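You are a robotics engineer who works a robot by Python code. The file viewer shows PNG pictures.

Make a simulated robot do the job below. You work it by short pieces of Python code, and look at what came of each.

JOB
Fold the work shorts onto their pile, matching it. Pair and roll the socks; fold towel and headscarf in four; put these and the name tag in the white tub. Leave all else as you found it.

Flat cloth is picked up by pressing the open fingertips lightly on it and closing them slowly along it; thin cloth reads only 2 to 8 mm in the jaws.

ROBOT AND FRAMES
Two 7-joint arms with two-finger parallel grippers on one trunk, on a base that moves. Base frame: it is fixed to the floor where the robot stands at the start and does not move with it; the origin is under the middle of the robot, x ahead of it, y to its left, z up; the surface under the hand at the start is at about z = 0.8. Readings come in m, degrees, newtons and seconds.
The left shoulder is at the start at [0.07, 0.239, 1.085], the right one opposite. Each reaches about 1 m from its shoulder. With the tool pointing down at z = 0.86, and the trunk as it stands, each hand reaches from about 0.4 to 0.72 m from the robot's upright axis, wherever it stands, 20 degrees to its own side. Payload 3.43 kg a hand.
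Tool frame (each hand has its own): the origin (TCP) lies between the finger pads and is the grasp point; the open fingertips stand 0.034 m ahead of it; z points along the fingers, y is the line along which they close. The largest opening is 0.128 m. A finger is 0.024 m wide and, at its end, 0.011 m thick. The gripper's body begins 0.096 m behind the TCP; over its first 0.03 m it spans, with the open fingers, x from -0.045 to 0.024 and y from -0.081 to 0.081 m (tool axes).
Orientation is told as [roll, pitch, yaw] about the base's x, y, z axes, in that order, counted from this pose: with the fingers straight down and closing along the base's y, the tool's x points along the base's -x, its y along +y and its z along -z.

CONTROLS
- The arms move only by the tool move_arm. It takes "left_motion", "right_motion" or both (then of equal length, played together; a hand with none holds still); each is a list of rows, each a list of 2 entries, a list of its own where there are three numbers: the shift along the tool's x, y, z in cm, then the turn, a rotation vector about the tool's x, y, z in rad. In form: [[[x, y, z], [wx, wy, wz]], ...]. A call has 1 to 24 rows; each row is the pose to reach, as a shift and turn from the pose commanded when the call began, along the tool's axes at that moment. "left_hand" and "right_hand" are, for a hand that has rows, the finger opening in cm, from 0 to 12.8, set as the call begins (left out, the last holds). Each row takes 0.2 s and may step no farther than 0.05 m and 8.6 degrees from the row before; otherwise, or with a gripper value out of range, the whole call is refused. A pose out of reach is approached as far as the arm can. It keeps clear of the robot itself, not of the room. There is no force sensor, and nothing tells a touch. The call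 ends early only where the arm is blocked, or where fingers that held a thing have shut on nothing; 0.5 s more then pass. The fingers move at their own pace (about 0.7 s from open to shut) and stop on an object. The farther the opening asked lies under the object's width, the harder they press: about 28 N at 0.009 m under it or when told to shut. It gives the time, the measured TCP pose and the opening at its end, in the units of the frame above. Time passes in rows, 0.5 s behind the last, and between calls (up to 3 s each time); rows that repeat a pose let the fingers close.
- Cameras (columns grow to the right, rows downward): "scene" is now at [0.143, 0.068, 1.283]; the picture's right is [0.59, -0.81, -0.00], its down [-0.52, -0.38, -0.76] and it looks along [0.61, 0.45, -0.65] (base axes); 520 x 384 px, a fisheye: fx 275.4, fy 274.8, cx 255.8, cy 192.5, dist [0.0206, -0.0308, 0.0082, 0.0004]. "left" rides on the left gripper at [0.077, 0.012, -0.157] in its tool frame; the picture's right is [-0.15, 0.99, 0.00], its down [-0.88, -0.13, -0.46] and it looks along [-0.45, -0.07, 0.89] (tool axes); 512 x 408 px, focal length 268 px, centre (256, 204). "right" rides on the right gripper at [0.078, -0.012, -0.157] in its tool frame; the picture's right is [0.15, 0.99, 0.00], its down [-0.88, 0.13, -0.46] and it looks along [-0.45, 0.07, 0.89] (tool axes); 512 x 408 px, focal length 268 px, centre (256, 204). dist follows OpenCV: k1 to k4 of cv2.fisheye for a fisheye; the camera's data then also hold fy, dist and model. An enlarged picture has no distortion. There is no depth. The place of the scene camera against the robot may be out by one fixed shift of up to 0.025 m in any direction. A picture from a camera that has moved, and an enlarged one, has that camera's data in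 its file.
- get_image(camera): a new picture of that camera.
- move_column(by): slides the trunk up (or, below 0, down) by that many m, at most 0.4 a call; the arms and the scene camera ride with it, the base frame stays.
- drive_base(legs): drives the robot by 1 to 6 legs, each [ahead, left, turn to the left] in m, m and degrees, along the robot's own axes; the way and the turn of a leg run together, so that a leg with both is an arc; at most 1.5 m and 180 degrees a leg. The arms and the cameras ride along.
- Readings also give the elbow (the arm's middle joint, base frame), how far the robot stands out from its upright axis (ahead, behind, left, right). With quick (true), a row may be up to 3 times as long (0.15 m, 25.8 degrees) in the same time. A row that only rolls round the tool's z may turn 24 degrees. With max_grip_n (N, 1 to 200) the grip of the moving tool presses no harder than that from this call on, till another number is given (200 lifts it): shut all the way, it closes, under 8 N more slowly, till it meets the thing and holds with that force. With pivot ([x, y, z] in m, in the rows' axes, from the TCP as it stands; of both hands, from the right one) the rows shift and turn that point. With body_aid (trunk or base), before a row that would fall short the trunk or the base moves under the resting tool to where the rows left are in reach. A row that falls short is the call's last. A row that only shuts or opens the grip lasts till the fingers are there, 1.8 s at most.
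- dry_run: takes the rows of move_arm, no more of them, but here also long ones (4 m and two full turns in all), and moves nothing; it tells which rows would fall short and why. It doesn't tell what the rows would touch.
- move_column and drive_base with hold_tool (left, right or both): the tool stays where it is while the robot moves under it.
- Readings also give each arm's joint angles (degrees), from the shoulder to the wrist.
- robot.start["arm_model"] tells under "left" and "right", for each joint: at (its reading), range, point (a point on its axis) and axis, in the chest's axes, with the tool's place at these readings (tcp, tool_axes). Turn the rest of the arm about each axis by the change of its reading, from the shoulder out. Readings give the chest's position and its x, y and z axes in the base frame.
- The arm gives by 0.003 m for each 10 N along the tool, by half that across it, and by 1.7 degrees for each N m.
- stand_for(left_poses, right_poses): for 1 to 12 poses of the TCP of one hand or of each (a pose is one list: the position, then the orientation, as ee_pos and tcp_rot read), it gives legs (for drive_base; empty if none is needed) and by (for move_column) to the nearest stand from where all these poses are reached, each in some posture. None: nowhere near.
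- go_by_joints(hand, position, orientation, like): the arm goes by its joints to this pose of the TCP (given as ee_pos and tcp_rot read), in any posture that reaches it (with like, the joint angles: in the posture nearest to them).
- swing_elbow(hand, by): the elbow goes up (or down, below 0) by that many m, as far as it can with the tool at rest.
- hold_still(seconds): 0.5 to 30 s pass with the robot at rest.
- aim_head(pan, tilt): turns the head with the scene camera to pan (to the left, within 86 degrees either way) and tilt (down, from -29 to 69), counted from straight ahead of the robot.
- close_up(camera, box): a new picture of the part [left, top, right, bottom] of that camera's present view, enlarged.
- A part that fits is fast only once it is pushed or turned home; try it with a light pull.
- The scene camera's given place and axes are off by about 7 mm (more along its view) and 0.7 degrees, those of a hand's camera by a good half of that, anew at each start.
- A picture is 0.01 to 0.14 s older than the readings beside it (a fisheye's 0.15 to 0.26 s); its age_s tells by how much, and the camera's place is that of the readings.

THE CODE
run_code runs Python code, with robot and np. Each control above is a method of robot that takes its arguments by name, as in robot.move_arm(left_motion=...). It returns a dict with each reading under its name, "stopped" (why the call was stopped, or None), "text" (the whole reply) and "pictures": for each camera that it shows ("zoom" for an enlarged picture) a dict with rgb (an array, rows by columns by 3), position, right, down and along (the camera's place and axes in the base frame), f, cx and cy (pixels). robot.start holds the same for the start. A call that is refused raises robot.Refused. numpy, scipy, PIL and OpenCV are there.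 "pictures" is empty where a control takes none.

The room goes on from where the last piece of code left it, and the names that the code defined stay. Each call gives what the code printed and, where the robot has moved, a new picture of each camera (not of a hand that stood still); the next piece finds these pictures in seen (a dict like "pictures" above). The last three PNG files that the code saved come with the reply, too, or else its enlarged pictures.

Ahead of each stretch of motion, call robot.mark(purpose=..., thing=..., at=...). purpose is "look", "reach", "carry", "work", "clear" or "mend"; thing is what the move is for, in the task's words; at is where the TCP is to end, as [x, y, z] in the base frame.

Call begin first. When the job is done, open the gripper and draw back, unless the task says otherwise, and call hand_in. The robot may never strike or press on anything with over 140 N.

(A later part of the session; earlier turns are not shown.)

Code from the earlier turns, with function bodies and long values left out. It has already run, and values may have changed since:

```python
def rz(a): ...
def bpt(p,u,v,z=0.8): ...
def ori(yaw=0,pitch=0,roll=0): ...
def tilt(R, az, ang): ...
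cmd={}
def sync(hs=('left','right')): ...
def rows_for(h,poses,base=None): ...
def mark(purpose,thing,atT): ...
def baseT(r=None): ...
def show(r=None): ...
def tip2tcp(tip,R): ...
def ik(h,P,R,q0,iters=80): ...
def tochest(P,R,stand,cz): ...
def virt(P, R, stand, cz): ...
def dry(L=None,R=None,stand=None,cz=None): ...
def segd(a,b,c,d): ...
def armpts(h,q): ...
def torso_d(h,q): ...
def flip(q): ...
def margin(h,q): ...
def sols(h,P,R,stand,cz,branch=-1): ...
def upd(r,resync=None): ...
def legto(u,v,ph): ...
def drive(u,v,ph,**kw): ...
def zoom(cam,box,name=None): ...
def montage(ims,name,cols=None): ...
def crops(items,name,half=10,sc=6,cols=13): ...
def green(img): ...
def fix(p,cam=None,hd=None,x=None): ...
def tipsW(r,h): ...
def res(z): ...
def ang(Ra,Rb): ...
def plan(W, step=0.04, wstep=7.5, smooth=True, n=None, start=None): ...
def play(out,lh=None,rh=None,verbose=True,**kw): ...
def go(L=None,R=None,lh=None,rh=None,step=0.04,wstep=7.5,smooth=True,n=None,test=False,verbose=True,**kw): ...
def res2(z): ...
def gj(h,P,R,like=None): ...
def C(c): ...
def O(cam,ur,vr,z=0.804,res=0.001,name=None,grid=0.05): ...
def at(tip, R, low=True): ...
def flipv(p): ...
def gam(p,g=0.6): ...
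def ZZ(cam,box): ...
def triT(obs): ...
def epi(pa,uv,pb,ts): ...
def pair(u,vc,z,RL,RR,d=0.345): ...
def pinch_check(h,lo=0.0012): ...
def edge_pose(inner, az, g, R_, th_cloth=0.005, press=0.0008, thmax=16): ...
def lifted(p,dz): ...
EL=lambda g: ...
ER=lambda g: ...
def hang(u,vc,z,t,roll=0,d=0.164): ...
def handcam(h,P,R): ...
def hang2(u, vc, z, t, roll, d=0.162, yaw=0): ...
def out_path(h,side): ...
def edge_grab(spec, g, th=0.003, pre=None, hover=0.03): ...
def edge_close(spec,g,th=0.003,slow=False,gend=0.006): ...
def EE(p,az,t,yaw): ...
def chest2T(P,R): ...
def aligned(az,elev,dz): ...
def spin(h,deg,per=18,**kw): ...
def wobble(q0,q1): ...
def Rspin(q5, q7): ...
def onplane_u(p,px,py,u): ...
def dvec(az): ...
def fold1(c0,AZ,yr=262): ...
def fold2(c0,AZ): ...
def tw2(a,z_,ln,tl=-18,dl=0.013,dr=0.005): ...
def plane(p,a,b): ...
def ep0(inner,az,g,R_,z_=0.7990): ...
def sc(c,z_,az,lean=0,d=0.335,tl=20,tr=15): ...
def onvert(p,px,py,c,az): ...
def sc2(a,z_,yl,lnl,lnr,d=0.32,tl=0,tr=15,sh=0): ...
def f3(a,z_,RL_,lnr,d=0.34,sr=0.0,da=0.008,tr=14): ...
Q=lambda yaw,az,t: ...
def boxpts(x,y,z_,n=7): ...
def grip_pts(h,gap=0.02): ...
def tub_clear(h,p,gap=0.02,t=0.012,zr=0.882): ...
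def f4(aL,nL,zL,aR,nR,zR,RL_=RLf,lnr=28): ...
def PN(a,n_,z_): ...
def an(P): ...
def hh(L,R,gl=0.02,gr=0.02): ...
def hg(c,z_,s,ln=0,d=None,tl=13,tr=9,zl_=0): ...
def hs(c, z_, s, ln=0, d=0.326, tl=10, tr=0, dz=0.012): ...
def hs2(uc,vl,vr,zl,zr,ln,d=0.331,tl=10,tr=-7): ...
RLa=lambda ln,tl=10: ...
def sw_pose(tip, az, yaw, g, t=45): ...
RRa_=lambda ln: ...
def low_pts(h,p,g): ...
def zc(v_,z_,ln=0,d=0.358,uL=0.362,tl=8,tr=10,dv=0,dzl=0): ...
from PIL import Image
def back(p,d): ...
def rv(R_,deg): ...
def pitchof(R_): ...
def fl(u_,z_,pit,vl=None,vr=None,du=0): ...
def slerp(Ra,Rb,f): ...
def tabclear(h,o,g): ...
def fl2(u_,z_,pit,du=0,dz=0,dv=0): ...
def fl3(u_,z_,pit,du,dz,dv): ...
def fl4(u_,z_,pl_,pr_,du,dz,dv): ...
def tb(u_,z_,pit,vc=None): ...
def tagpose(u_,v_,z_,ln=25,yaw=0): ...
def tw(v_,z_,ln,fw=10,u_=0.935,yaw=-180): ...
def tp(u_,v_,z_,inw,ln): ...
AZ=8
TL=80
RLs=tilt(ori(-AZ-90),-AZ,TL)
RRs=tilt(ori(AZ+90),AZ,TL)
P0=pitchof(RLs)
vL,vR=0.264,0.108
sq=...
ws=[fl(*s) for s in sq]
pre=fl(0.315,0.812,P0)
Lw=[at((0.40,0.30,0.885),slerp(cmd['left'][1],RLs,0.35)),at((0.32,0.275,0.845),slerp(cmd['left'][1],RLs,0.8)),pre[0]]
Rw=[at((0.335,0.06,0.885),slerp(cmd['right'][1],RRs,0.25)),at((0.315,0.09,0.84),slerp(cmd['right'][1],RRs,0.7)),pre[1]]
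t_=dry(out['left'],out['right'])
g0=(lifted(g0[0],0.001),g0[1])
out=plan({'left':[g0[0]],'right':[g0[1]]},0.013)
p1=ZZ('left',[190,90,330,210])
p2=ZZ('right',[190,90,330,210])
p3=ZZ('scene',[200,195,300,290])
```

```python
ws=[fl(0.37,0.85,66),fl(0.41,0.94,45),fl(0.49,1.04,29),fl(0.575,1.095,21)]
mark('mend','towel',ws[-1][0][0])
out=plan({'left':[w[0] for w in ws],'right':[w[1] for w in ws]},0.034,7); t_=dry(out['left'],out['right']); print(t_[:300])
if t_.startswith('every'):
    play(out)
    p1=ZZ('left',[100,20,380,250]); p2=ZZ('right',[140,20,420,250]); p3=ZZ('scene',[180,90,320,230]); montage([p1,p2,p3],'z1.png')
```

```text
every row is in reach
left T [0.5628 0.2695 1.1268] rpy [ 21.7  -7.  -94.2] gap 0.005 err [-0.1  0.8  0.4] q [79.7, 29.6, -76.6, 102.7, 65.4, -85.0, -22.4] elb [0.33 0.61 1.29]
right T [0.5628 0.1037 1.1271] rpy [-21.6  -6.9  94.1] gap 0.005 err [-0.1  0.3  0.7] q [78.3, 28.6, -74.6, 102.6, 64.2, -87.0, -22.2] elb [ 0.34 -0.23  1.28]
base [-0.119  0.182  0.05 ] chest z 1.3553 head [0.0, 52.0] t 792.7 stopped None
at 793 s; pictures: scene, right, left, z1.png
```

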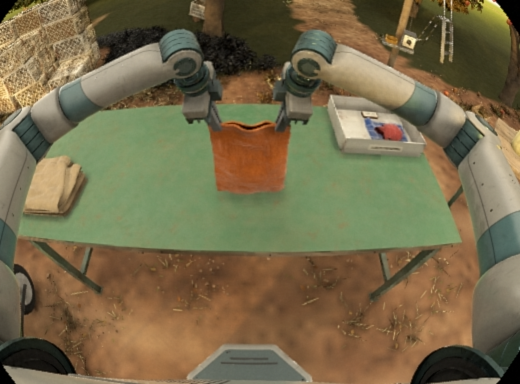

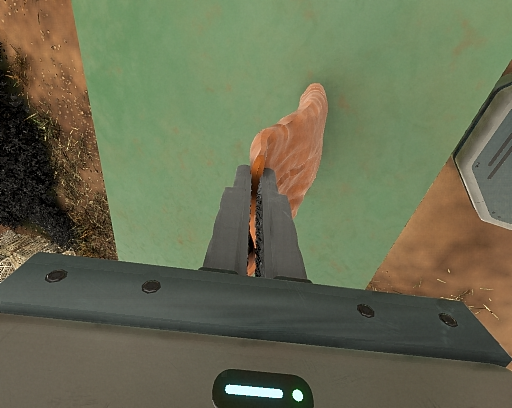

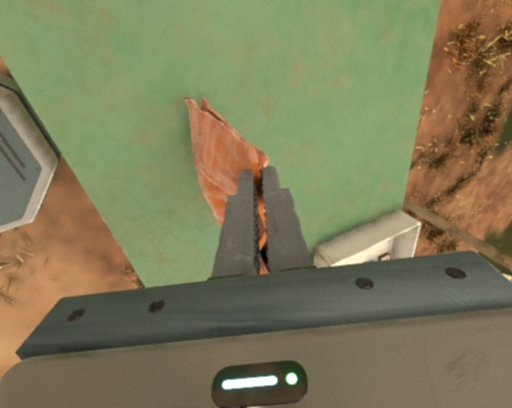

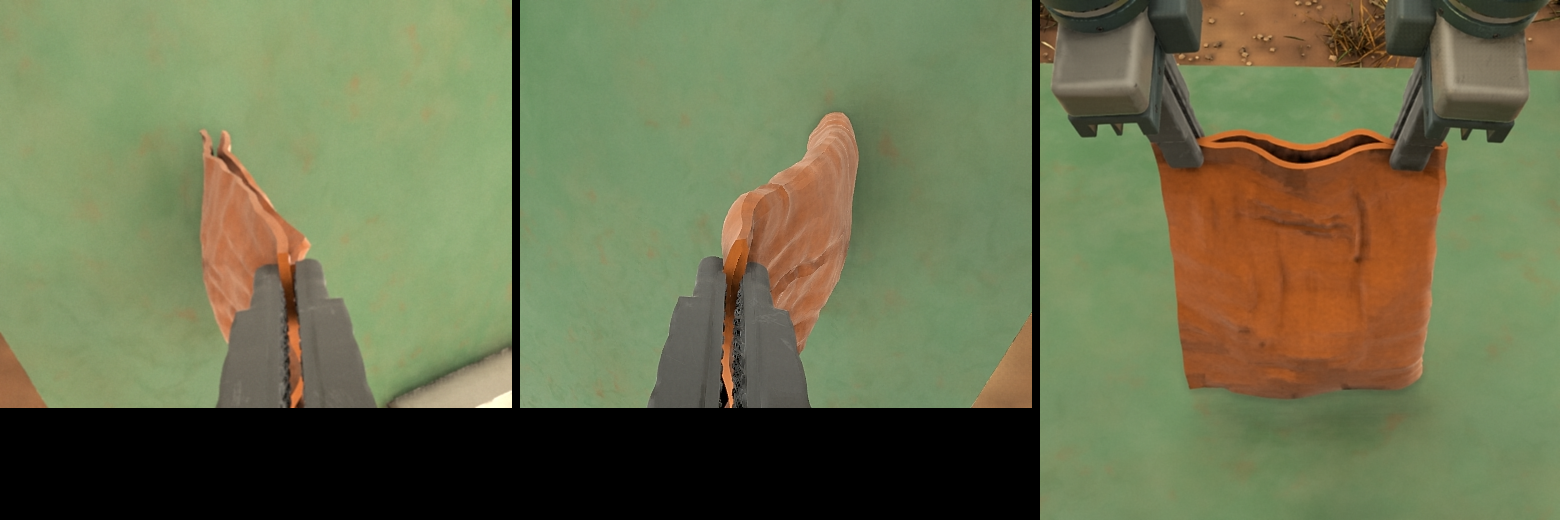

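```python
print('low L',triT([(p1,203,130),(p3,147,386)]),'low R',triT([(p2,315,113),(p3,382,378)]))
HS=(vL-vR)/2+0.002
def pair(uc,vc,z_,pit,psi,dvl=0,dzl=0):
    Z=rz(psi); out=[]
    for s,Rs in((1,RLs),(-1,RRs)):
        out.append(at(np.array([uc,vc,z_])+Z@np.array([dvl if s>0 else 0,s*HS,dzl if s>0 else 0]),Z@rv(Rs,P0-pit)))
    return out
UC=0.447
sq=[(0.54,0.17,1.10,12,25),(0.49,0.15,1.095,4,60),(UC,0.14,1.075,0,90),(UC,0.21,1.04,-4,90),(UC,0.28,0.995,-8,90),(UC,0.33,0.945,-6,90),(UC,0.32,0.93,4,90),(UC,0.27,0.885,22,90),(UC,0.215,0.835,35,90),(UC,0.18,0.85,30,90),(UC,0.18,0.92,15,90)]
ws=[pair(*s) for s in sq]
o=plan({'left':[w[0] for w in ws],'right':[w[1] for w in ws]},0.048,8.2); n=len(o['left']); idx=np.unique(np.linspace(0,n-1,24).round().astype(int))
print(n,dry([o['left'][i] for i in idx],[o['right'][i] for i in idx])[:600])
```

```text
low L (array([0.6111, 0.287 , 0.7868]), 13.1) low R (array([0.597 , 0.0737, 0.8114]), 4.9)
27 every row is in reach
at 796 s; pictures: scene
```

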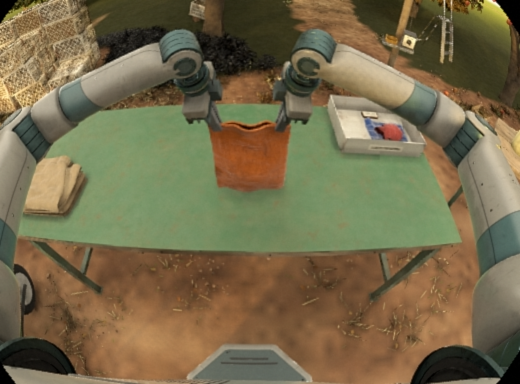

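```python
p1=ZZ('left',[100,20,380,250]); p2=ZZ('right',[140,20,420,250]); p3=ZZ('scene',[180,90,320,230]); montage([p1,p2,p3],'z1.png')
```

```text
at 796 s; pictures: z1.png
```

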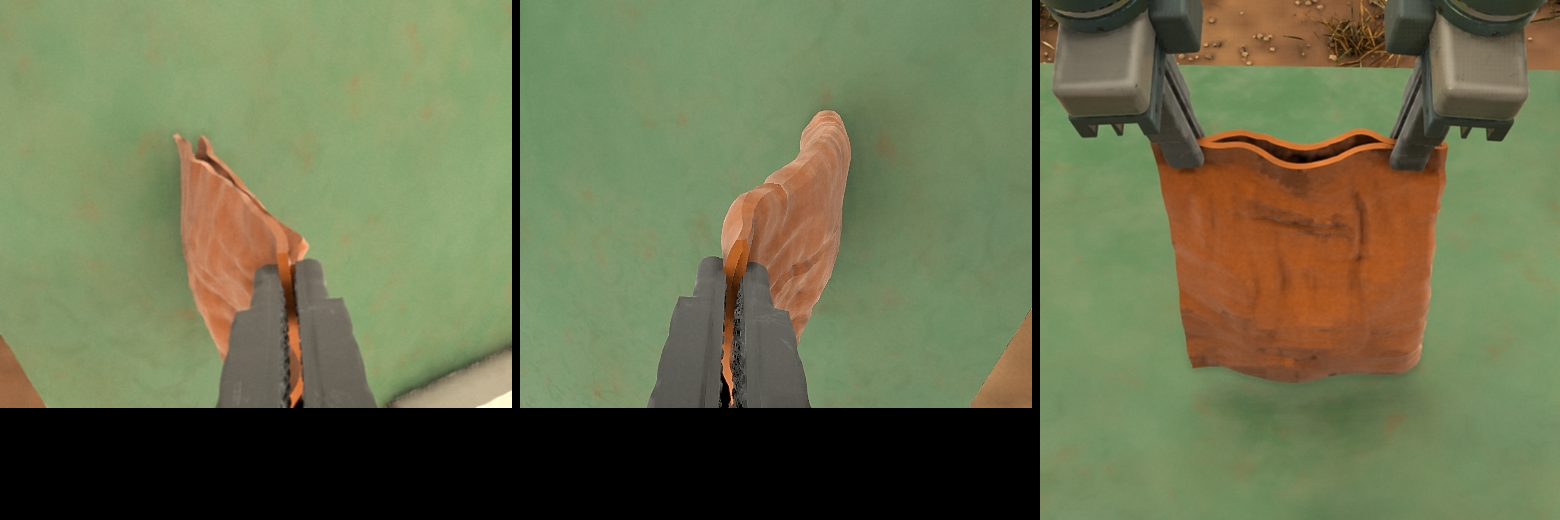

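```python
lo=[triT([(p1,175,135),(p3,150,366)]),triT([(p2,305,111),(p3,380,366)])]; print(lo)
zb=np.mean([x[0][2] for x in lo]); Lh=float(np.clip(1.095-zb,0.25,0.28)); print('hang',Lh)
z0=0.812+Lh
ws=[pair(*s) for s in [(0.54,0.17,1.10,12,25),(0.49,0.15,1.095,4,60),(UC,0.14,z0,0,90)]]
mark('work','towel',pair(UC,0.335,0.94,-4,90)[0][0])
go(L=[w[0] for w in ws],R=[w[1] for w in ws],step=0.03,wstep=6.5,verbose=False)
ws=[pair(*s) for s in [(UC,0.20,z0-0.028,-4,90),(UC,0.265,z0-0.07,-8,90),(UC,0.315,z0-0.112,-7,90),(UC,0.335,z0-0.135,-3,90)]]
play({'left':[w[0] for w in ws],'right':[w[1] for w in ws]},quick=True)
p1=ZZ('left',[20,20,380,290]); p2=ZZ('right',[140,20,500,290]); p3=ZZ('scene',[170,160,300,290]); montage([p1,p2,p3],'z1.png')
```

```text
[(array([0.5847, 0.2876, 0.8395]), 1.8), (array([0.6032, 0.0744, 0.8206]), 3.0)]
hang 0.26495
left T [0.3635 0.3361 0.9759] rpy [-3.2 -7.7 -0.8] gap 0.0048 err [ 1.2 -0.7  0.3] q [69.6, 41.3, -90.8, 126.9, 61.5, -84.1, 85.4] elb [0.27 0.68 1.24]
right T [0.5323 0.3361 0.9762] rpy [   2.9   -7.8 -179. ] gap 0.005 err [ 0.6 -0.7  0.6] q [75.4, -15.2, -86.3, 40.2, 79.8, -90.7, -125.4] elb [0.35 0.09 1.26]
base [-0.119  0.182  0.05 ] chest z 1.3561 head [0.0, 52.0] t 801.7 stopped None
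at 802 s; pictures: scene, right, left, z1.png
```

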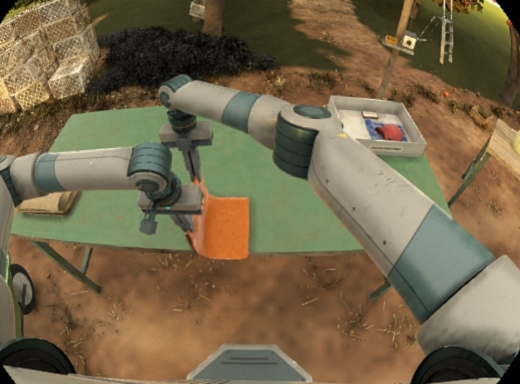

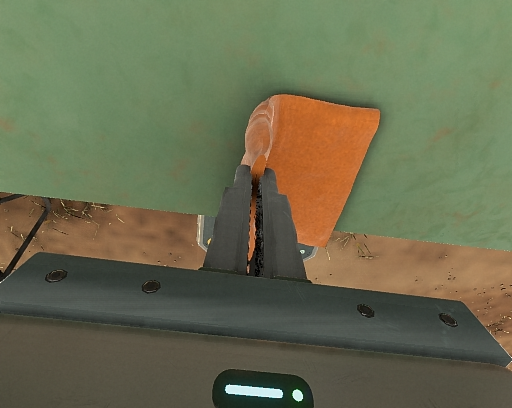

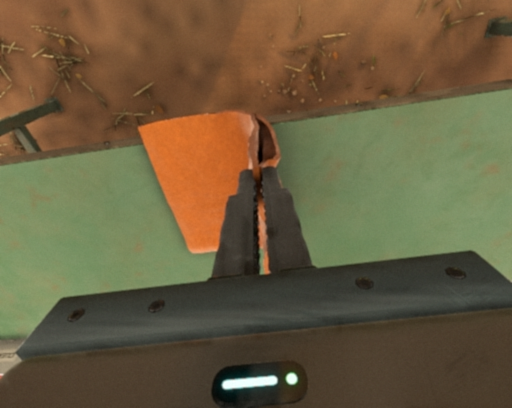

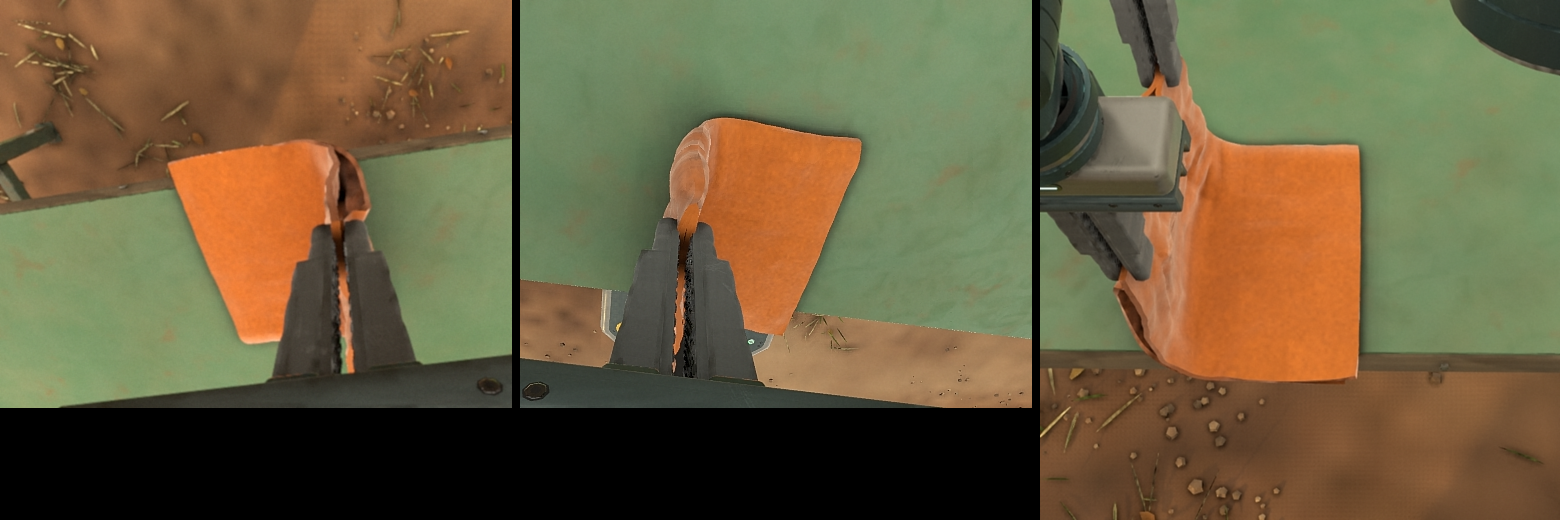

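```python
cn=triT([(p1,167,162),(p2,263,335),(p3,317,377)]); cf=triT([(p1,241,343),(p2,341,140),(p3,319,145)]); print(cn,cf)
print(bpt(p1,167,162,0.807).round(4),bpt(p2,341,140,0.815).round(4))
q=ZZ('scene',[185,235,260,275]); Image.fromarray(q['rgb']).save('z1.png')
```

```text
(array([0.3474, 0.1874, 0.8128]), 2.7) (array([0.5642, 0.188 , 0.8083]), 3.6)
[0.3469 0.1862 0.807 ] [0.5666 0.1935 0.815 ]
at 802 s; pictures: z1.png
```

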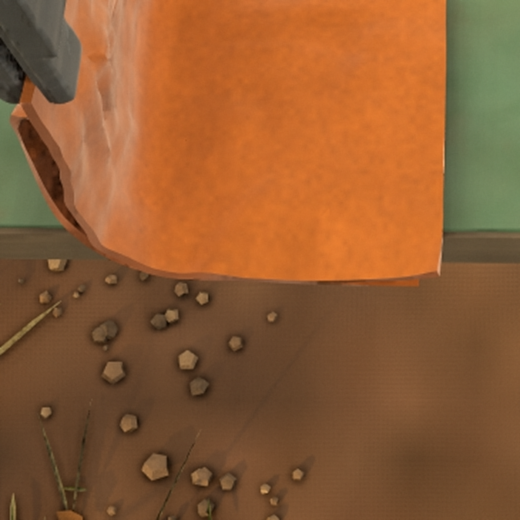

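```python
ws=[pair(*s) for s in [(0.449,0.305,0.932,12,90),(0.452,0.265,0.897,27,90),(0.454,0.228,0.86,37,90),(0.455,0.204,0.833,42,90)]]
Lw=[w[0] for w in ws]; Rw=[w[1] for w in ws]; Lw[-1]+=(0.015,); Rw[-1]+=(0.015,)
out=plan({'left':Lw,'right':Rw},0.026,7); t_=dry(out['left'],out['right']); print(t_[:300])
if t_.startswith('every'):
    mark('work','towel',ws[-1][0][0]); play(out)
    p1=ZZ('left',[150,40,430,260]); p2=ZZ('right',[80,40,360,260]); p3=ZZ('scene',[180,175,290,285]); montage([p1,p2,p3],'z1.png')
```

```text
every row is in reach
left T [0.3718 0.1813 0.8586] rpy [42.3 -4.9 -6.2] gap 0.005 err [ 1.4 -0.2  0.6] q [71.7, -10.8, -121.4, 78.1, 73.0, -102.5, 93.9] elb [0.34 0.32 1.21]
right T [0.5406 0.1823 0.8587] rpy [ -42.5   -5.1 -173.5] gap 0.005 err [0.9 0.8 0.7] q [52.7, 17.2, -67.2, 59.1, 96.8, -64.9, -160.0] elb [ 0.29 -0.15  1.11]
base [-0.119  0.182  0.05 ] chest z 1.3561 head [0.0, 52.0] t 805.0 stopped None
at 806 s; pictures: scene, right, left, z1.png
```

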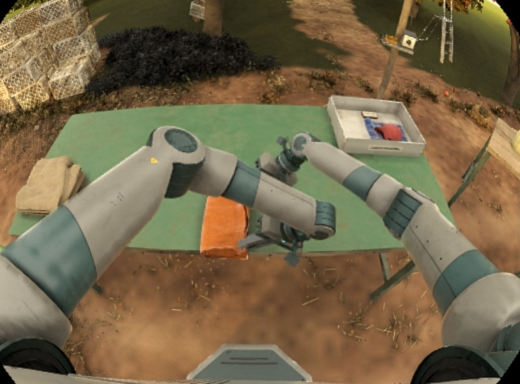

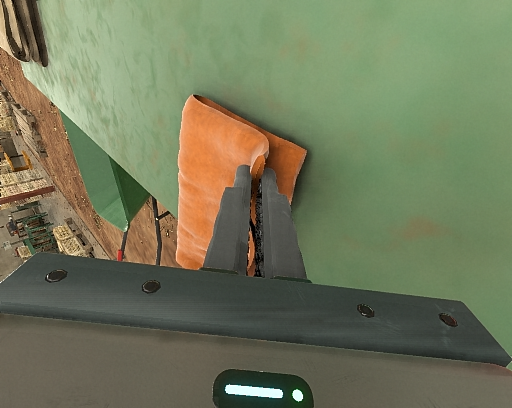

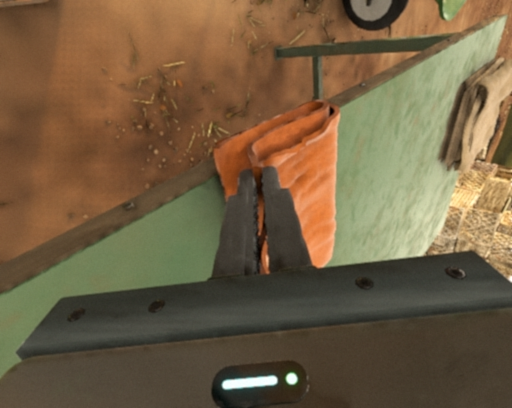

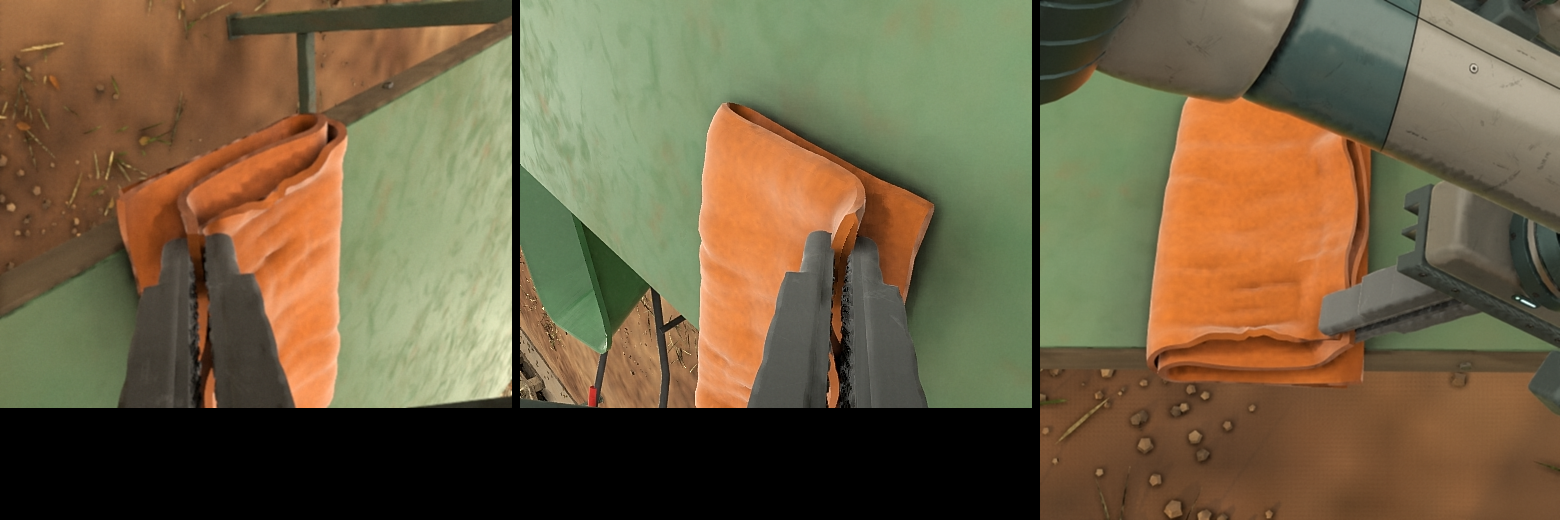

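```python
print('low near',triT([(p1,117,203),(p3,323,380)]),'held near',triT([(p1,183,197),(p3,313,343)]),'low far',bpt(p2,414,205,0.808).round(4),'spine near',triT([(p1,335,120),(p3,110,368)]),'spine far',bpt(p2,207,103,0.81).round(4))
q=ZZ('scene',[192,225,262,275]); Image.fromarray(q['rgb']).resize((900,900)).save('z1.png')
```

```text
low near (array([0.3491, 0.1874, 0.8076]), 3.8) held near (array([0.3491, 0.1937, 0.8452]), 23.0) low far [0.5654 0.1824 0.808 ] spine near (array([0.3522, 0.32  , 0.822 ]), 1.4) spine far [0.5656 0.3159 0.81  ]
at 809 s; pictures: z1.png
```

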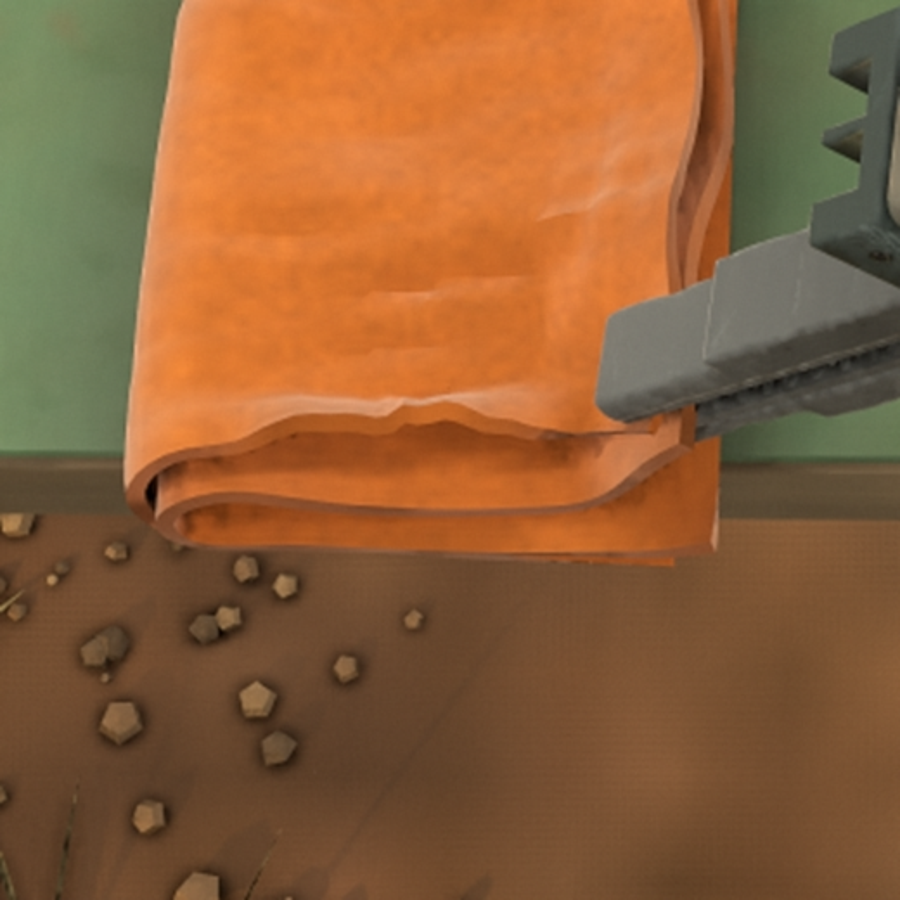

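```python
w=pair(0.439,0.203,0.829,42,90)
mark('work','towel',w[0][0]); go(L=[w[0]],R=[w[1]],step=0.006)
p1=ZZ('left',[150,40,430,260]); p2=ZZ('right',[80,40,360,260]); q=ZZ('scene',[192,228,262,280]); montage([p1,p2,q],'z1.png')
```

```text
left T [0.3553 0.18   0.8545] rpy [42.3 -5.  -6.2] gap 0.005 err [ 0.9 -0.5  0.5] q [70.8, -10.9, -121.5, 80.0, 72.7, -103.1, 96.2] elb [0.34 0.32 1.2 ]
right T [0.5244 0.1806 0.8542] rpy [ -42.5   -5.  -173.5] gap 0.005 err [0.7 0.2 0.2] q [51.2, 19.0, -67.5, 63.3, 95.6, -63.7, -157.8] elb [ 0.29 -0.17  1.11]
base [-0.119  0.182  0.05 ] chest z 1.3561 head [0.0, 52.0] t 810.0 stopped None
at 810 s; pictures: scene, right, left, z1.png
```

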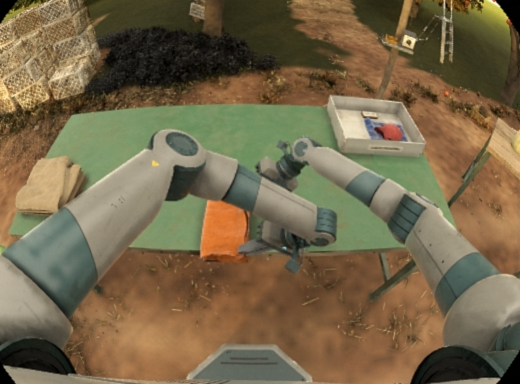

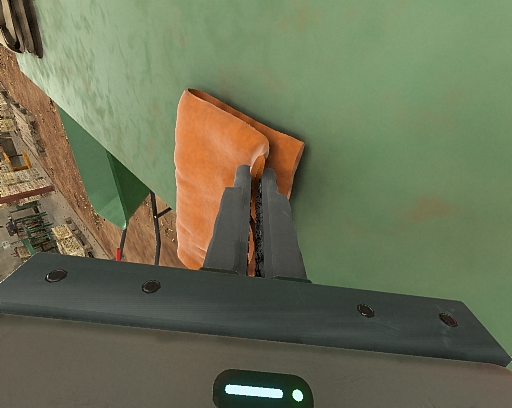

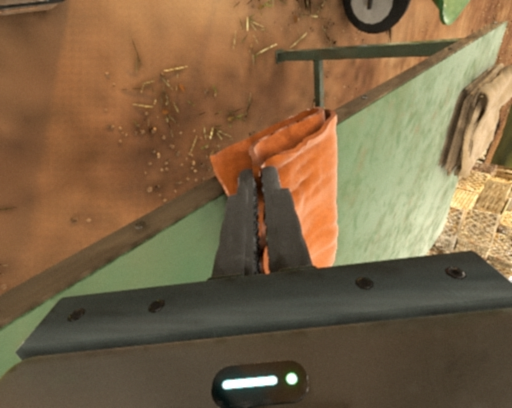

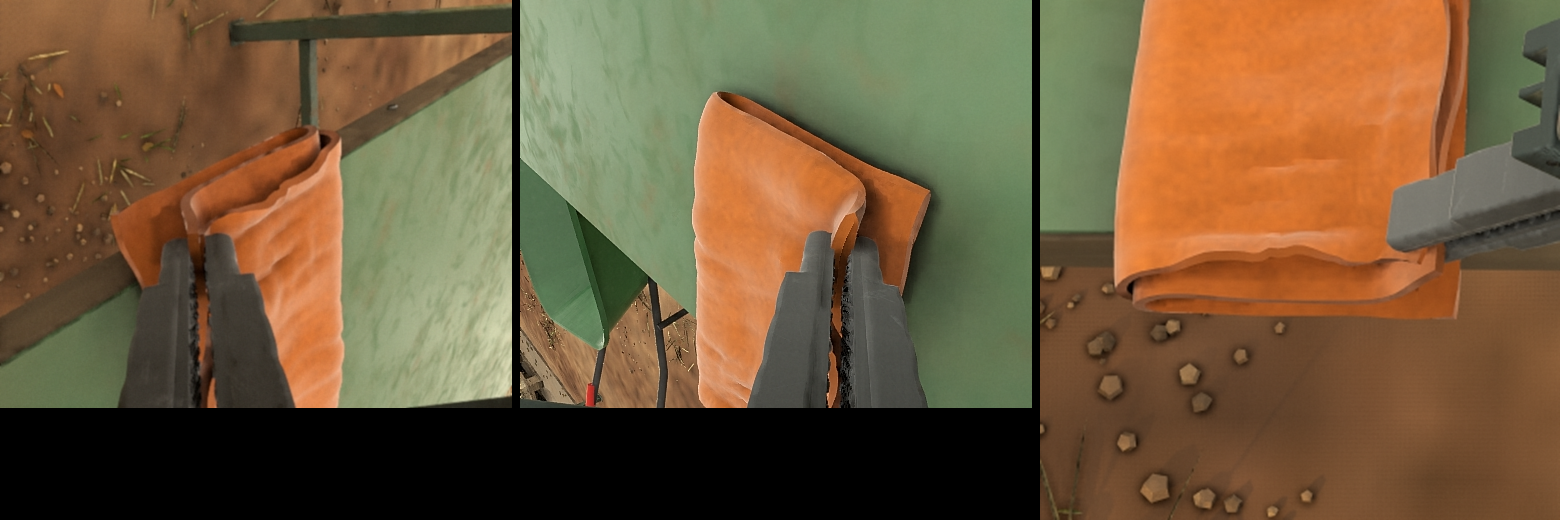

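```python
def rel(h):
    p=cmd[h]; yv=p[1][:,1]*np.sign(p[1][2,1]); a=(p[0]+yv*0.010,p[1]); return a,(a[0]+np.array([0,-0.03,0.012]),p[1])
l1,l2=rel('left'); r1,r2=rel('right')
RS=tilt(ori(-90),0,78)
preS=at((0.285,0.255,0.822),RS)
Lw=[l1+(0.004,),l2+(0.013,),at((0.335,0.165,0.89),slerp(l2[1],RS,0.2)),at((0.29,0.22,0.865),slerp(l2[1],RS,0.7)),preS]
RRrest=ori(100)
Rw=[r1+(0.004,),r2+(0.013,),at((0.525,0.12,0.90),slerp(r2[1],RRrest,0.15)),at((0.47,-0.06,0.98),slerp(r2[1],RRrest,0.65)),at((0.42,-0.15,1.02),RRrest)]
out=plan({'left':Lw,'right':Rw},0.04,7.5); n=len(out['left']); idx=np.unique(np.linspace(0,n-1,min(n,24)).round().astype(int))
t_=dry([out['left'][i] for i in idx],[out['right'][i] for i in idx]); print(n,t_[:400],min(hh(a,b,0.032,0.032) for a,b in zip(out['left'],out['right'])))
def towclear(o,g):
    m=9
    for P,R_ in o:
        X=grip_pts('left',g)@R_.T+P
        d=np.sqrt(np.maximum(0,0.33-X[:,0])**2+np.maximum(0,X[:,2]-0.835)**2+np.maximum(0,0.185-X[:,1])**2); m=min(m,d.min())
    return round(m,3)
print([towclear([p],0.075) for p in out['left'][7:]])
```

```text
18 left hand would fall short: row 11, 12, 13, 14, 15, 16, 17, 18 (row 11: the arm would meet the robot's body; short by 0.014 m and 5.0 degrees; another posture of the arm reaches the last pose; with body_aid the robot looks for a place from which the rows are in reach) 0.04
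[np.float64(0.048), np.float64(0.045), np.float64(0.041), np.float64(0.038), np.float64(0.039), np.float64(0.043), np.float64(0.047), np.float64(0.049), np.float64(0.051), np.float64(0.05), np.float64(0.044)]
at 810 s; pictures: scene
```

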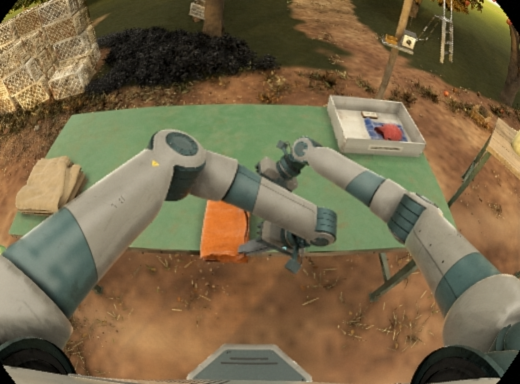

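```python
RS=RLs
preS=at((0.29,0.258,0.82),RS)
Lw=[l1+(0.004,),l2+(0.013,),at((0.36,0.18,0.895),tilt(ori(-15),90,22)),at((0.335,0.27,0.895),tilt(ori(-60),0,25)),at((0.295,0.27,0.85),slerp(tilt(ori(-60),0,25),RS,0.65)),preS]
Rw=[r1+(0.004,),r2+(0.013,),at((0.525,0.12,0.90),slerp(r2[1],RRrest,0.15)),at((0.49,-0.02,0.97),slerp(r2[1],RRrest,0.55)),at((0.45,-0.11,1.01),slerp(r2[1],RRrest,0.85)),at((0.43,-0.15,1.02),RRrest)]
out=plan({'left':Lw,'right':Rw},0.04,7.8); n=len(out['left']); idx=np.unique(np.linspace(0,n-1,min(n,24)).round().astype(int))
t_=dry([out['left'][i] for i in idx],[out['right'][i] for i in idx]); print(n,t_[:400],min(hh(a,b,0.032,0.032) for a,b in zip(out['left'],out['right'])))
print([float(towclear([p],0.075)) for p in out['left'][7:]])
if t_.startswith('every'):
    mark('clear','towel',Lw[2][0]); play({h:out[h][:10] for h in out},lh=3.2,rh=3.2,verbose=False)
    mark('reach','towel',preS[0]); play({h:out[h][10:] for h in out},lh=7.5)
    p1=ZZ('left',[150,20,400,250]); q=ZZ('scene',[180,180,280,285]); montage([p1,q],'z1.png')
```

```text
24 every row is in reach 0.026
[0.056, 0.057, 0.05, 0.043, 0.043, 0.044, 0.047, 0.051, 0.051, 0.047, 0.045, 0.046, 0.051, 0.049, 0.045, 0.042, 0.039]
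left T [0.2569 0.2623 0.8258] rpy [ 80.    0.2 -98.1] gap 0.075 err [ 0.1 -0.3 -0.1] q [39.1, 19.7, -133.9, 107.8, -52.1, -111.4, 28.2] elb [0.19 0.54 1.02]
right T [ 0.4301 -0.1499  1.0535] rpy [-0.3 -0.2 99.8] gap 0.0319 err [ 0.1  0.1 -0.5] q [69.2, 57.3, -72.4, 112.6, 79.5, -93.8, -46.4] elb [ 0.2  -0.4   1.27]
base [-0.119  0.182  0.05 ] chest z 1.3552 head [0.0, 52.0] t 816.7 stopped None
at 817 s; pictures: scene, right, left, z1.png
```

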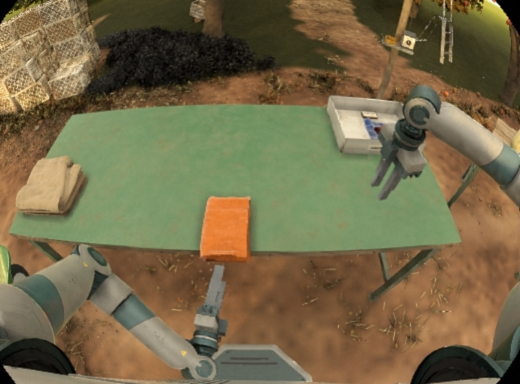

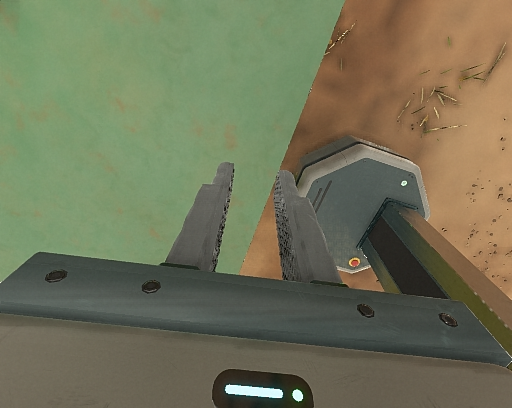

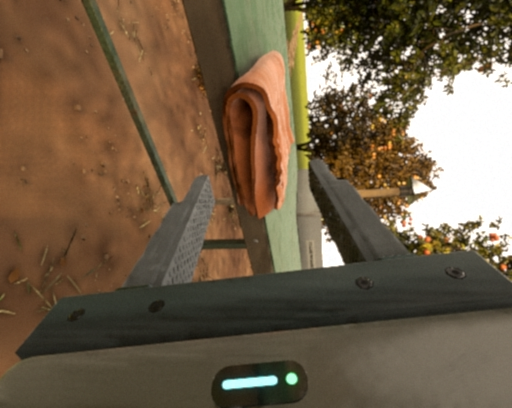

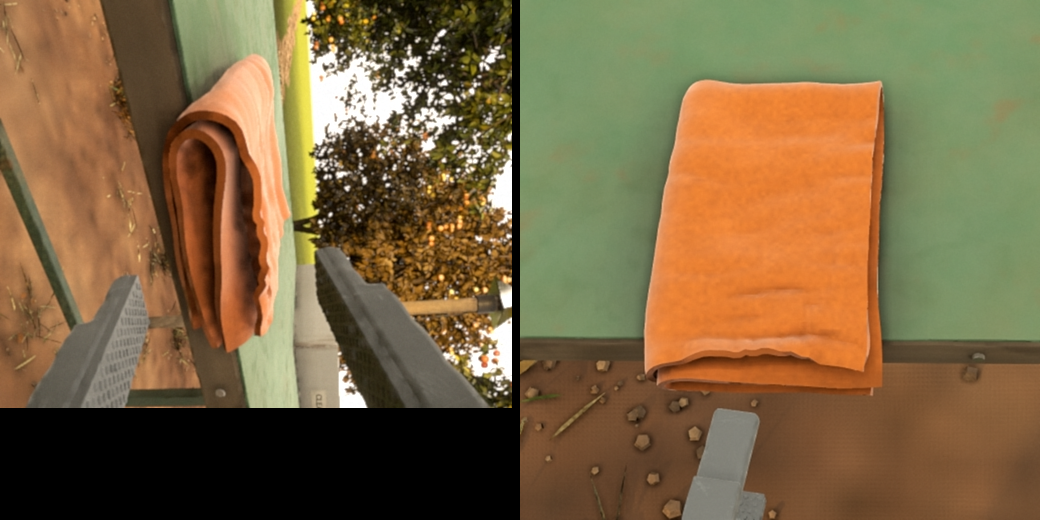

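```python
gS=at((0.3655,0.255,0.806),RS)
mark('reach','towel',gS[0])
go(L=[at((0.33,0.257,0.808),RS),gS+(0.012,)],step=0.02,verbose=False)
play({'left':[gS]*2},lh=0,max_grip_n=30)
p1=ZZ('left',[170,50,370,250]); q=ZZ('scene',[180,180,280,285]); montage([p1,q],'z1.png')
```

```text
left T [0.3332 0.2597 0.813 ] rpy [ 79.9  -0.3 -97.9] gap 0.0103 err [0.8 0.  1.1] q [35.0, 25.4, -116.8, 101.8, -54.9, -93.0, 25.5] elb [0.17 0.58 1.02]
right T [ 0.4301 -0.1499  1.0537] rpy [-0.3 -0.2 99.8] gap 0.0319 err [ 0.1  0.1 -0.3] q [69.2, 57.3, -72.4, 112.6, 79.5, -93.7, -46.5] elb [ 0.2  -0.4   1.27]
base [-0.119  0.182  0.05 ] chest z 1.3557 head [0.0, 52.0] t 819.3 stopped None
at 819 s; pictures: scene, left, z1.png
```

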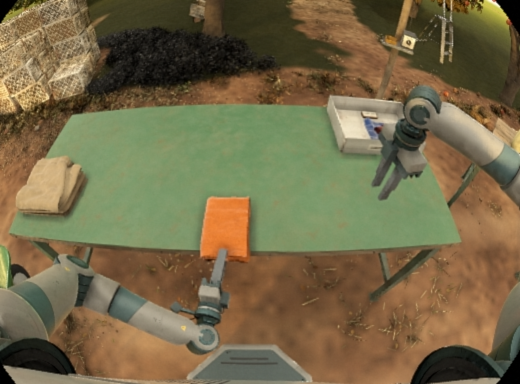

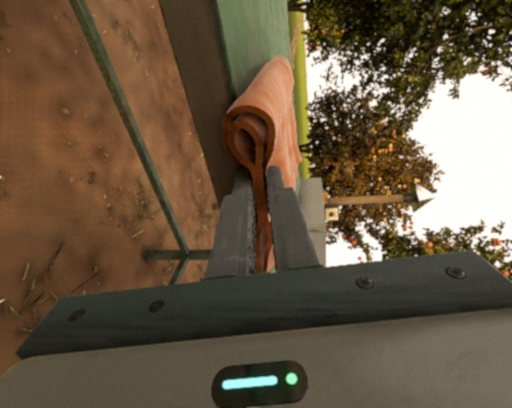

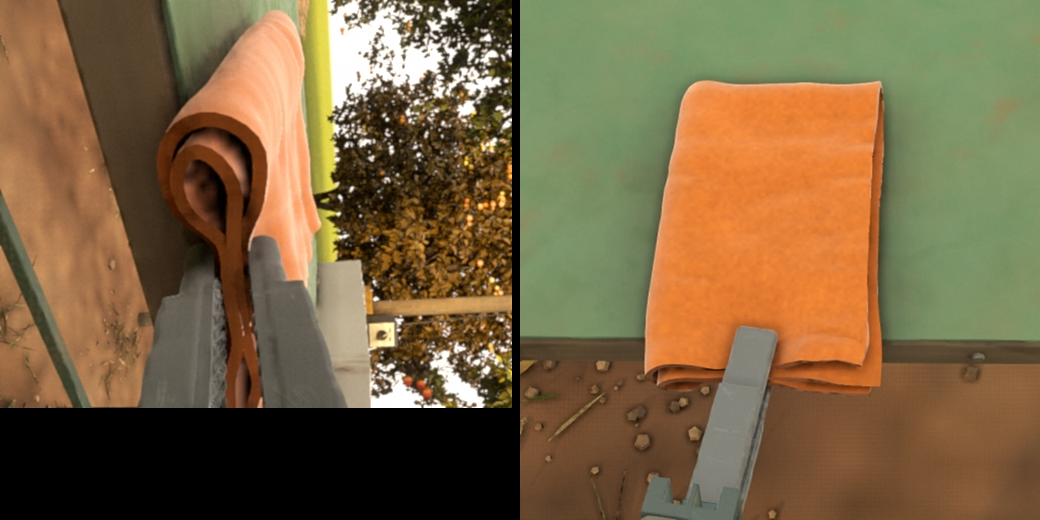

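```python
def tq(u_,v_,z_,pit,psi=0): return at((u_,v_,z_),rz(psi)@rv(RLs,P0-pit))
Lw=[tq(0.366,0.255,0.85,68),tq(0.395,0.255,0.93,52),tq(0.45,0.255,1.01,40),tq(0.52,0.25,1.10,30)]
out=plan({'left':Lw},0.032,7); t_=dry(out['left'],None); print(t_[:300])
if t_.startswith('every'):
    mark('carry','towel',(0.86,-0.255,0.86)); play(out)
    p1=ZZ('left',[120,30,400,260]); q=ZZ('scene',[160,110,280,230]); montage([p1,q],'z1.png')
```

```text
every row is in reach
left T [0.5039 0.2548 1.1294] rpy [ 30.4  -6.1 -95.1] gap 0.0099 err [0.7 0.2 0.2] q [77.3, 31.2, -77.8, 119.2, 53.9, -88.9, -9.7] elb [0.33 0.62 1.28]
right T [ 0.4303 -0.1498  1.0537] rpy [-0.3 -0.2 99.8] gap 0.0319 err [ 0.3  0.2 -0.3] q [69.2, 57.4, -72.4, 112.8, 79.5, -93.7, -46.4] elb [ 0.2  -0.4   1.27]
base [-0.119  0.182  0.05 ] chest z 1.3561 head [0.0, 52.0] t 822.7 stopped None
at 823 s; pictures: scene, left, z1.png
```

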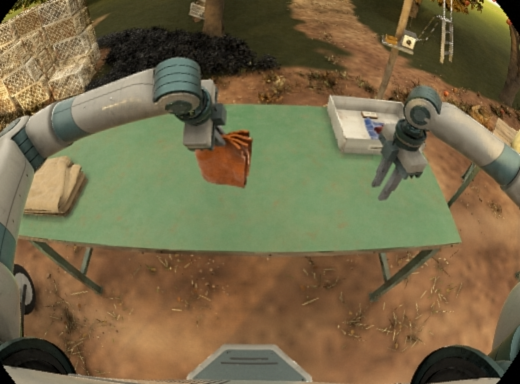

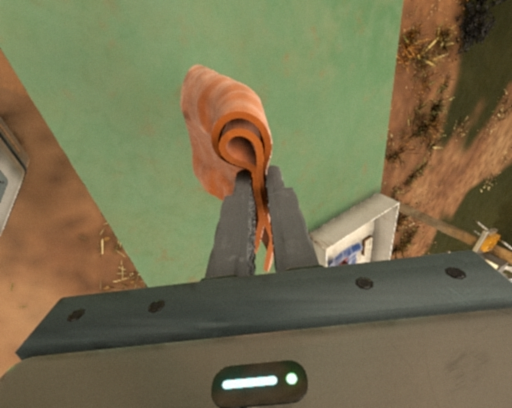

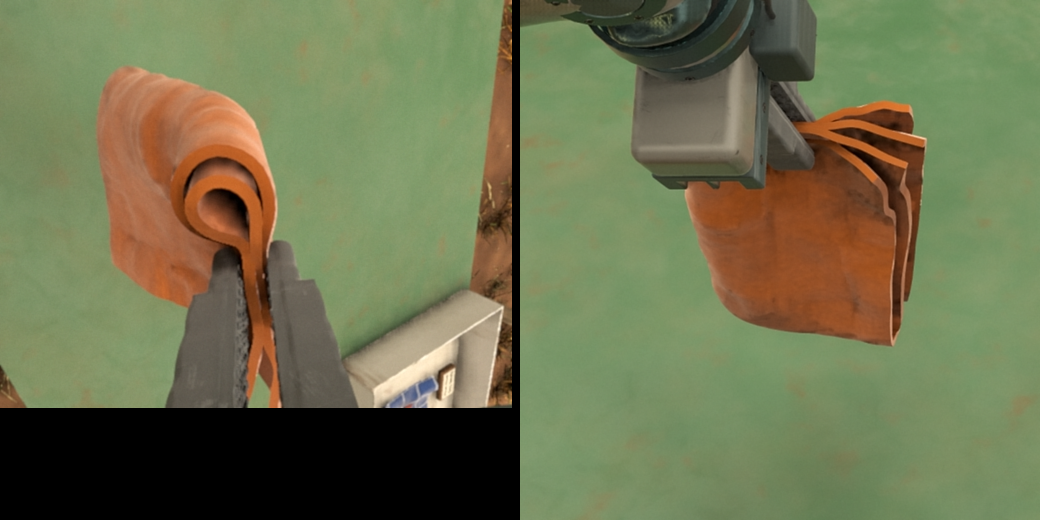

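```python
drive(0.165,-0.17,-6); show()
p1=ZZ('left',[120,30,400,260]); q=ZZ('scene',[160,100,330,240]); montage([p1,q],'z1.png')
```

```text
left T [ 0.793  -0.1618  1.128 ] rpy [  30.3   -6.1 -101. ] gap 0.0099 err [0. 0. 0.] q [77.2, 31.2, -77.8, 119.2, 53.8, -88.9, -9.6] elb [0.65 0.22 1.28]
right T [ 0.6764 -0.5567  1.053 ] rpy [-0.2 -0.2 93.8] gap 0.0319 err [0. 0. 0.] q [69.2, 57.4, -72.4, 112.8, 79.5, -93.7, -46.4] elb [ 0.42 -0.78  1.27]
base [ 0.167 -0.166 -5.75 ] chest z 1.356 head [0.0, 52.0] t 827.2 stopped None
at 828 s; pictures: scene, right, left, z1.png
```

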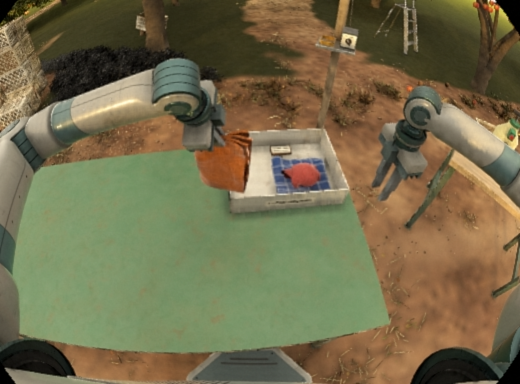

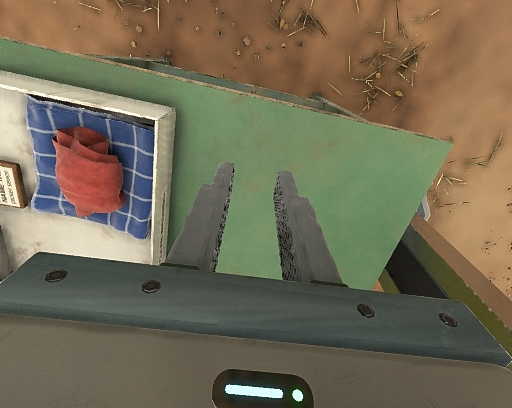

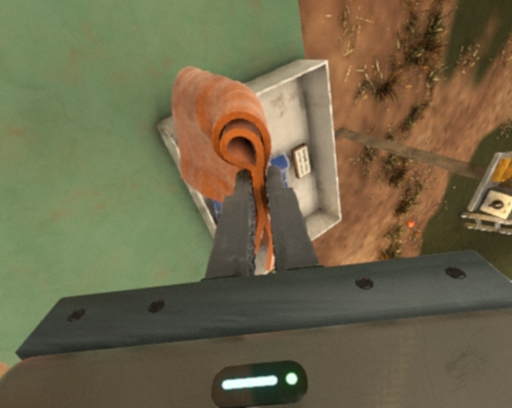

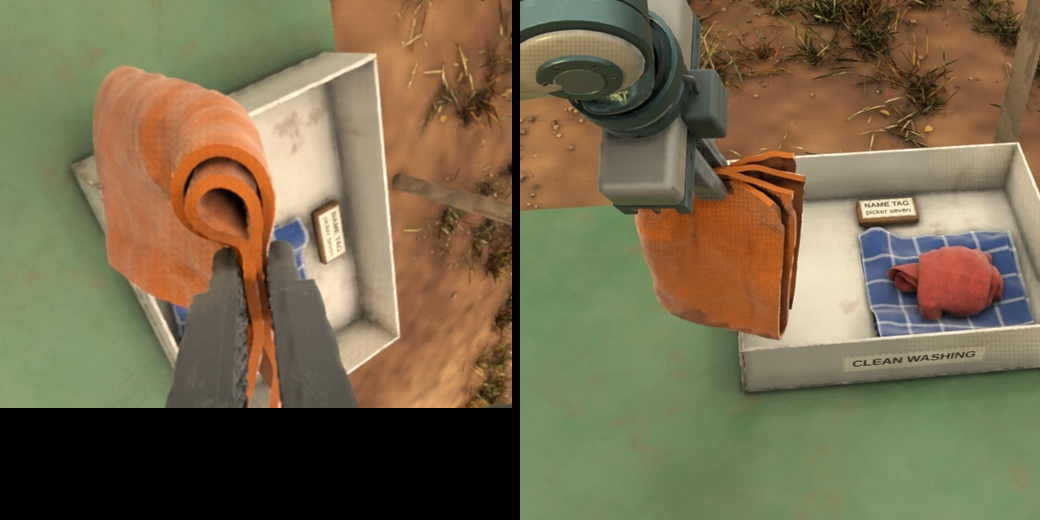

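```python
print('nearL',triT([(p1,72,163),(q,218,333)]),'farR',triT([(p1,399,337),(q,497,144)]),'farL',bpt(p1,376,54,0.88).round(3))
tip=cmd['left'][0]+cmd['left'][1][:,2]*0.034; print('tip',tip.round(3),'spine low',[bpt(p1,118,69,z).round(3) for z in(0.91,0.92)],'near R low',bpt(q,261,338,0.91).round(3),'far R low',bpt(q,272,308,0.91).round(3))
VT=-0.256
s1=[(0.93,-0.23,1.105,30,-3),(1.02,VT,1.085,31,0),(1.033,VT,1.04,31,0),(1.038,VT,1.003,31,0)]
s2=[(1.0,VT,0.977,32),(0.955,VT,0.936,32),(0.915,VT,0.886,31),(0.889,VT,0.85,29),(0.877,VT,0.83,27)]
w1=[tq(*s) for s in s1]; w2=[tq(*s) for s in s2]
o1=plan({'left':w1},0.03,6)
print([tub_clear('left',w,0.01,0.004) for w in w2],tub_clear('left',w2[-1],0.04,0.004),dry(o1['left']+w2,None)[:200])
```

```text
nearL (array([ 0.7917, -0.1609,  0.9038]), 17.0) farR (array([ 1.0889, -0.5446,  0.883 ]), 1.2) farL [ 1.093 -0.174  0.88 ]
tip [ 0.809 -0.168  1.099] spine low [array([ 0.839, -0.103,  0.91 ]), array([ 0.837, -0.102,  0.92 ])] near R low [ 0.786 -0.216  0.91 ] far R low [ 0.823 -0.23   0.91 ]
[0.108, 0.079, 0.06, 0.034, 0.017] 0.003 every row is in reach
at 830 s; pictures: scene
```

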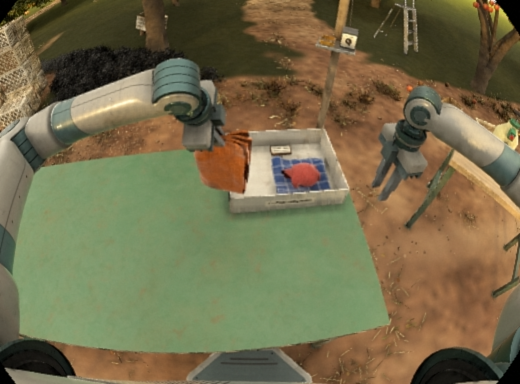

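```python
s1=[(0.93,-0.23,1.105,30,-3),(1.022,VT,1.088,31,0),(1.036,VT,1.04,31,0),(1.042,VT,1.003,31,0)]
s2=[(1.003,VT,0.977,32),(0.957,VT,0.936,32),(0.917,VT,0.886,30),(0.890,VT,0.852,27),(0.877,VT,0.832,24)]
w1=[tq(*s) for s in s1]; w2=[tq(*s) for s in s2]
mark('carry','towel',w2[-1][0])
go(L=w1,step=0.03,wstep=6,verbose=False)
q1=ZZ('left',[120,30,400,260])
play({'left':w2},quick=True)
p1=ZZ('left',[160,20,480,290]); q=ZZ('scene',[215,115,355,225]); montage([q1,p1,q],'z1.png')
```

```text
left T [ 0.8626 -0.2514  0.8645] rpy [ 24.6  -6.6 -94.4] gap 0.0099 err [-0.7 -0.   1.7] q [60.0, 13.0, -86.1, 78.3, 39.6, -67.2, -14.5] elb [0.64 0.09 1.15]
right T [ 0.6758 -0.5561  1.0537] rpy [-0.3 -0.2 93.8] gap 0.0319 err [-0.6  0.7  0.7] q [69.2, 57.4, -72.4, 112.9, 79.5, -93.8, -46.3] elb [ 0.42 -0.78  1.27]
base [ 0.167 -0.166 -5.75 ] chest z 1.356 head [0.0, 52.0] t 835.0 stopped None
at 835 s; pictures: scene, left, z1.png
```

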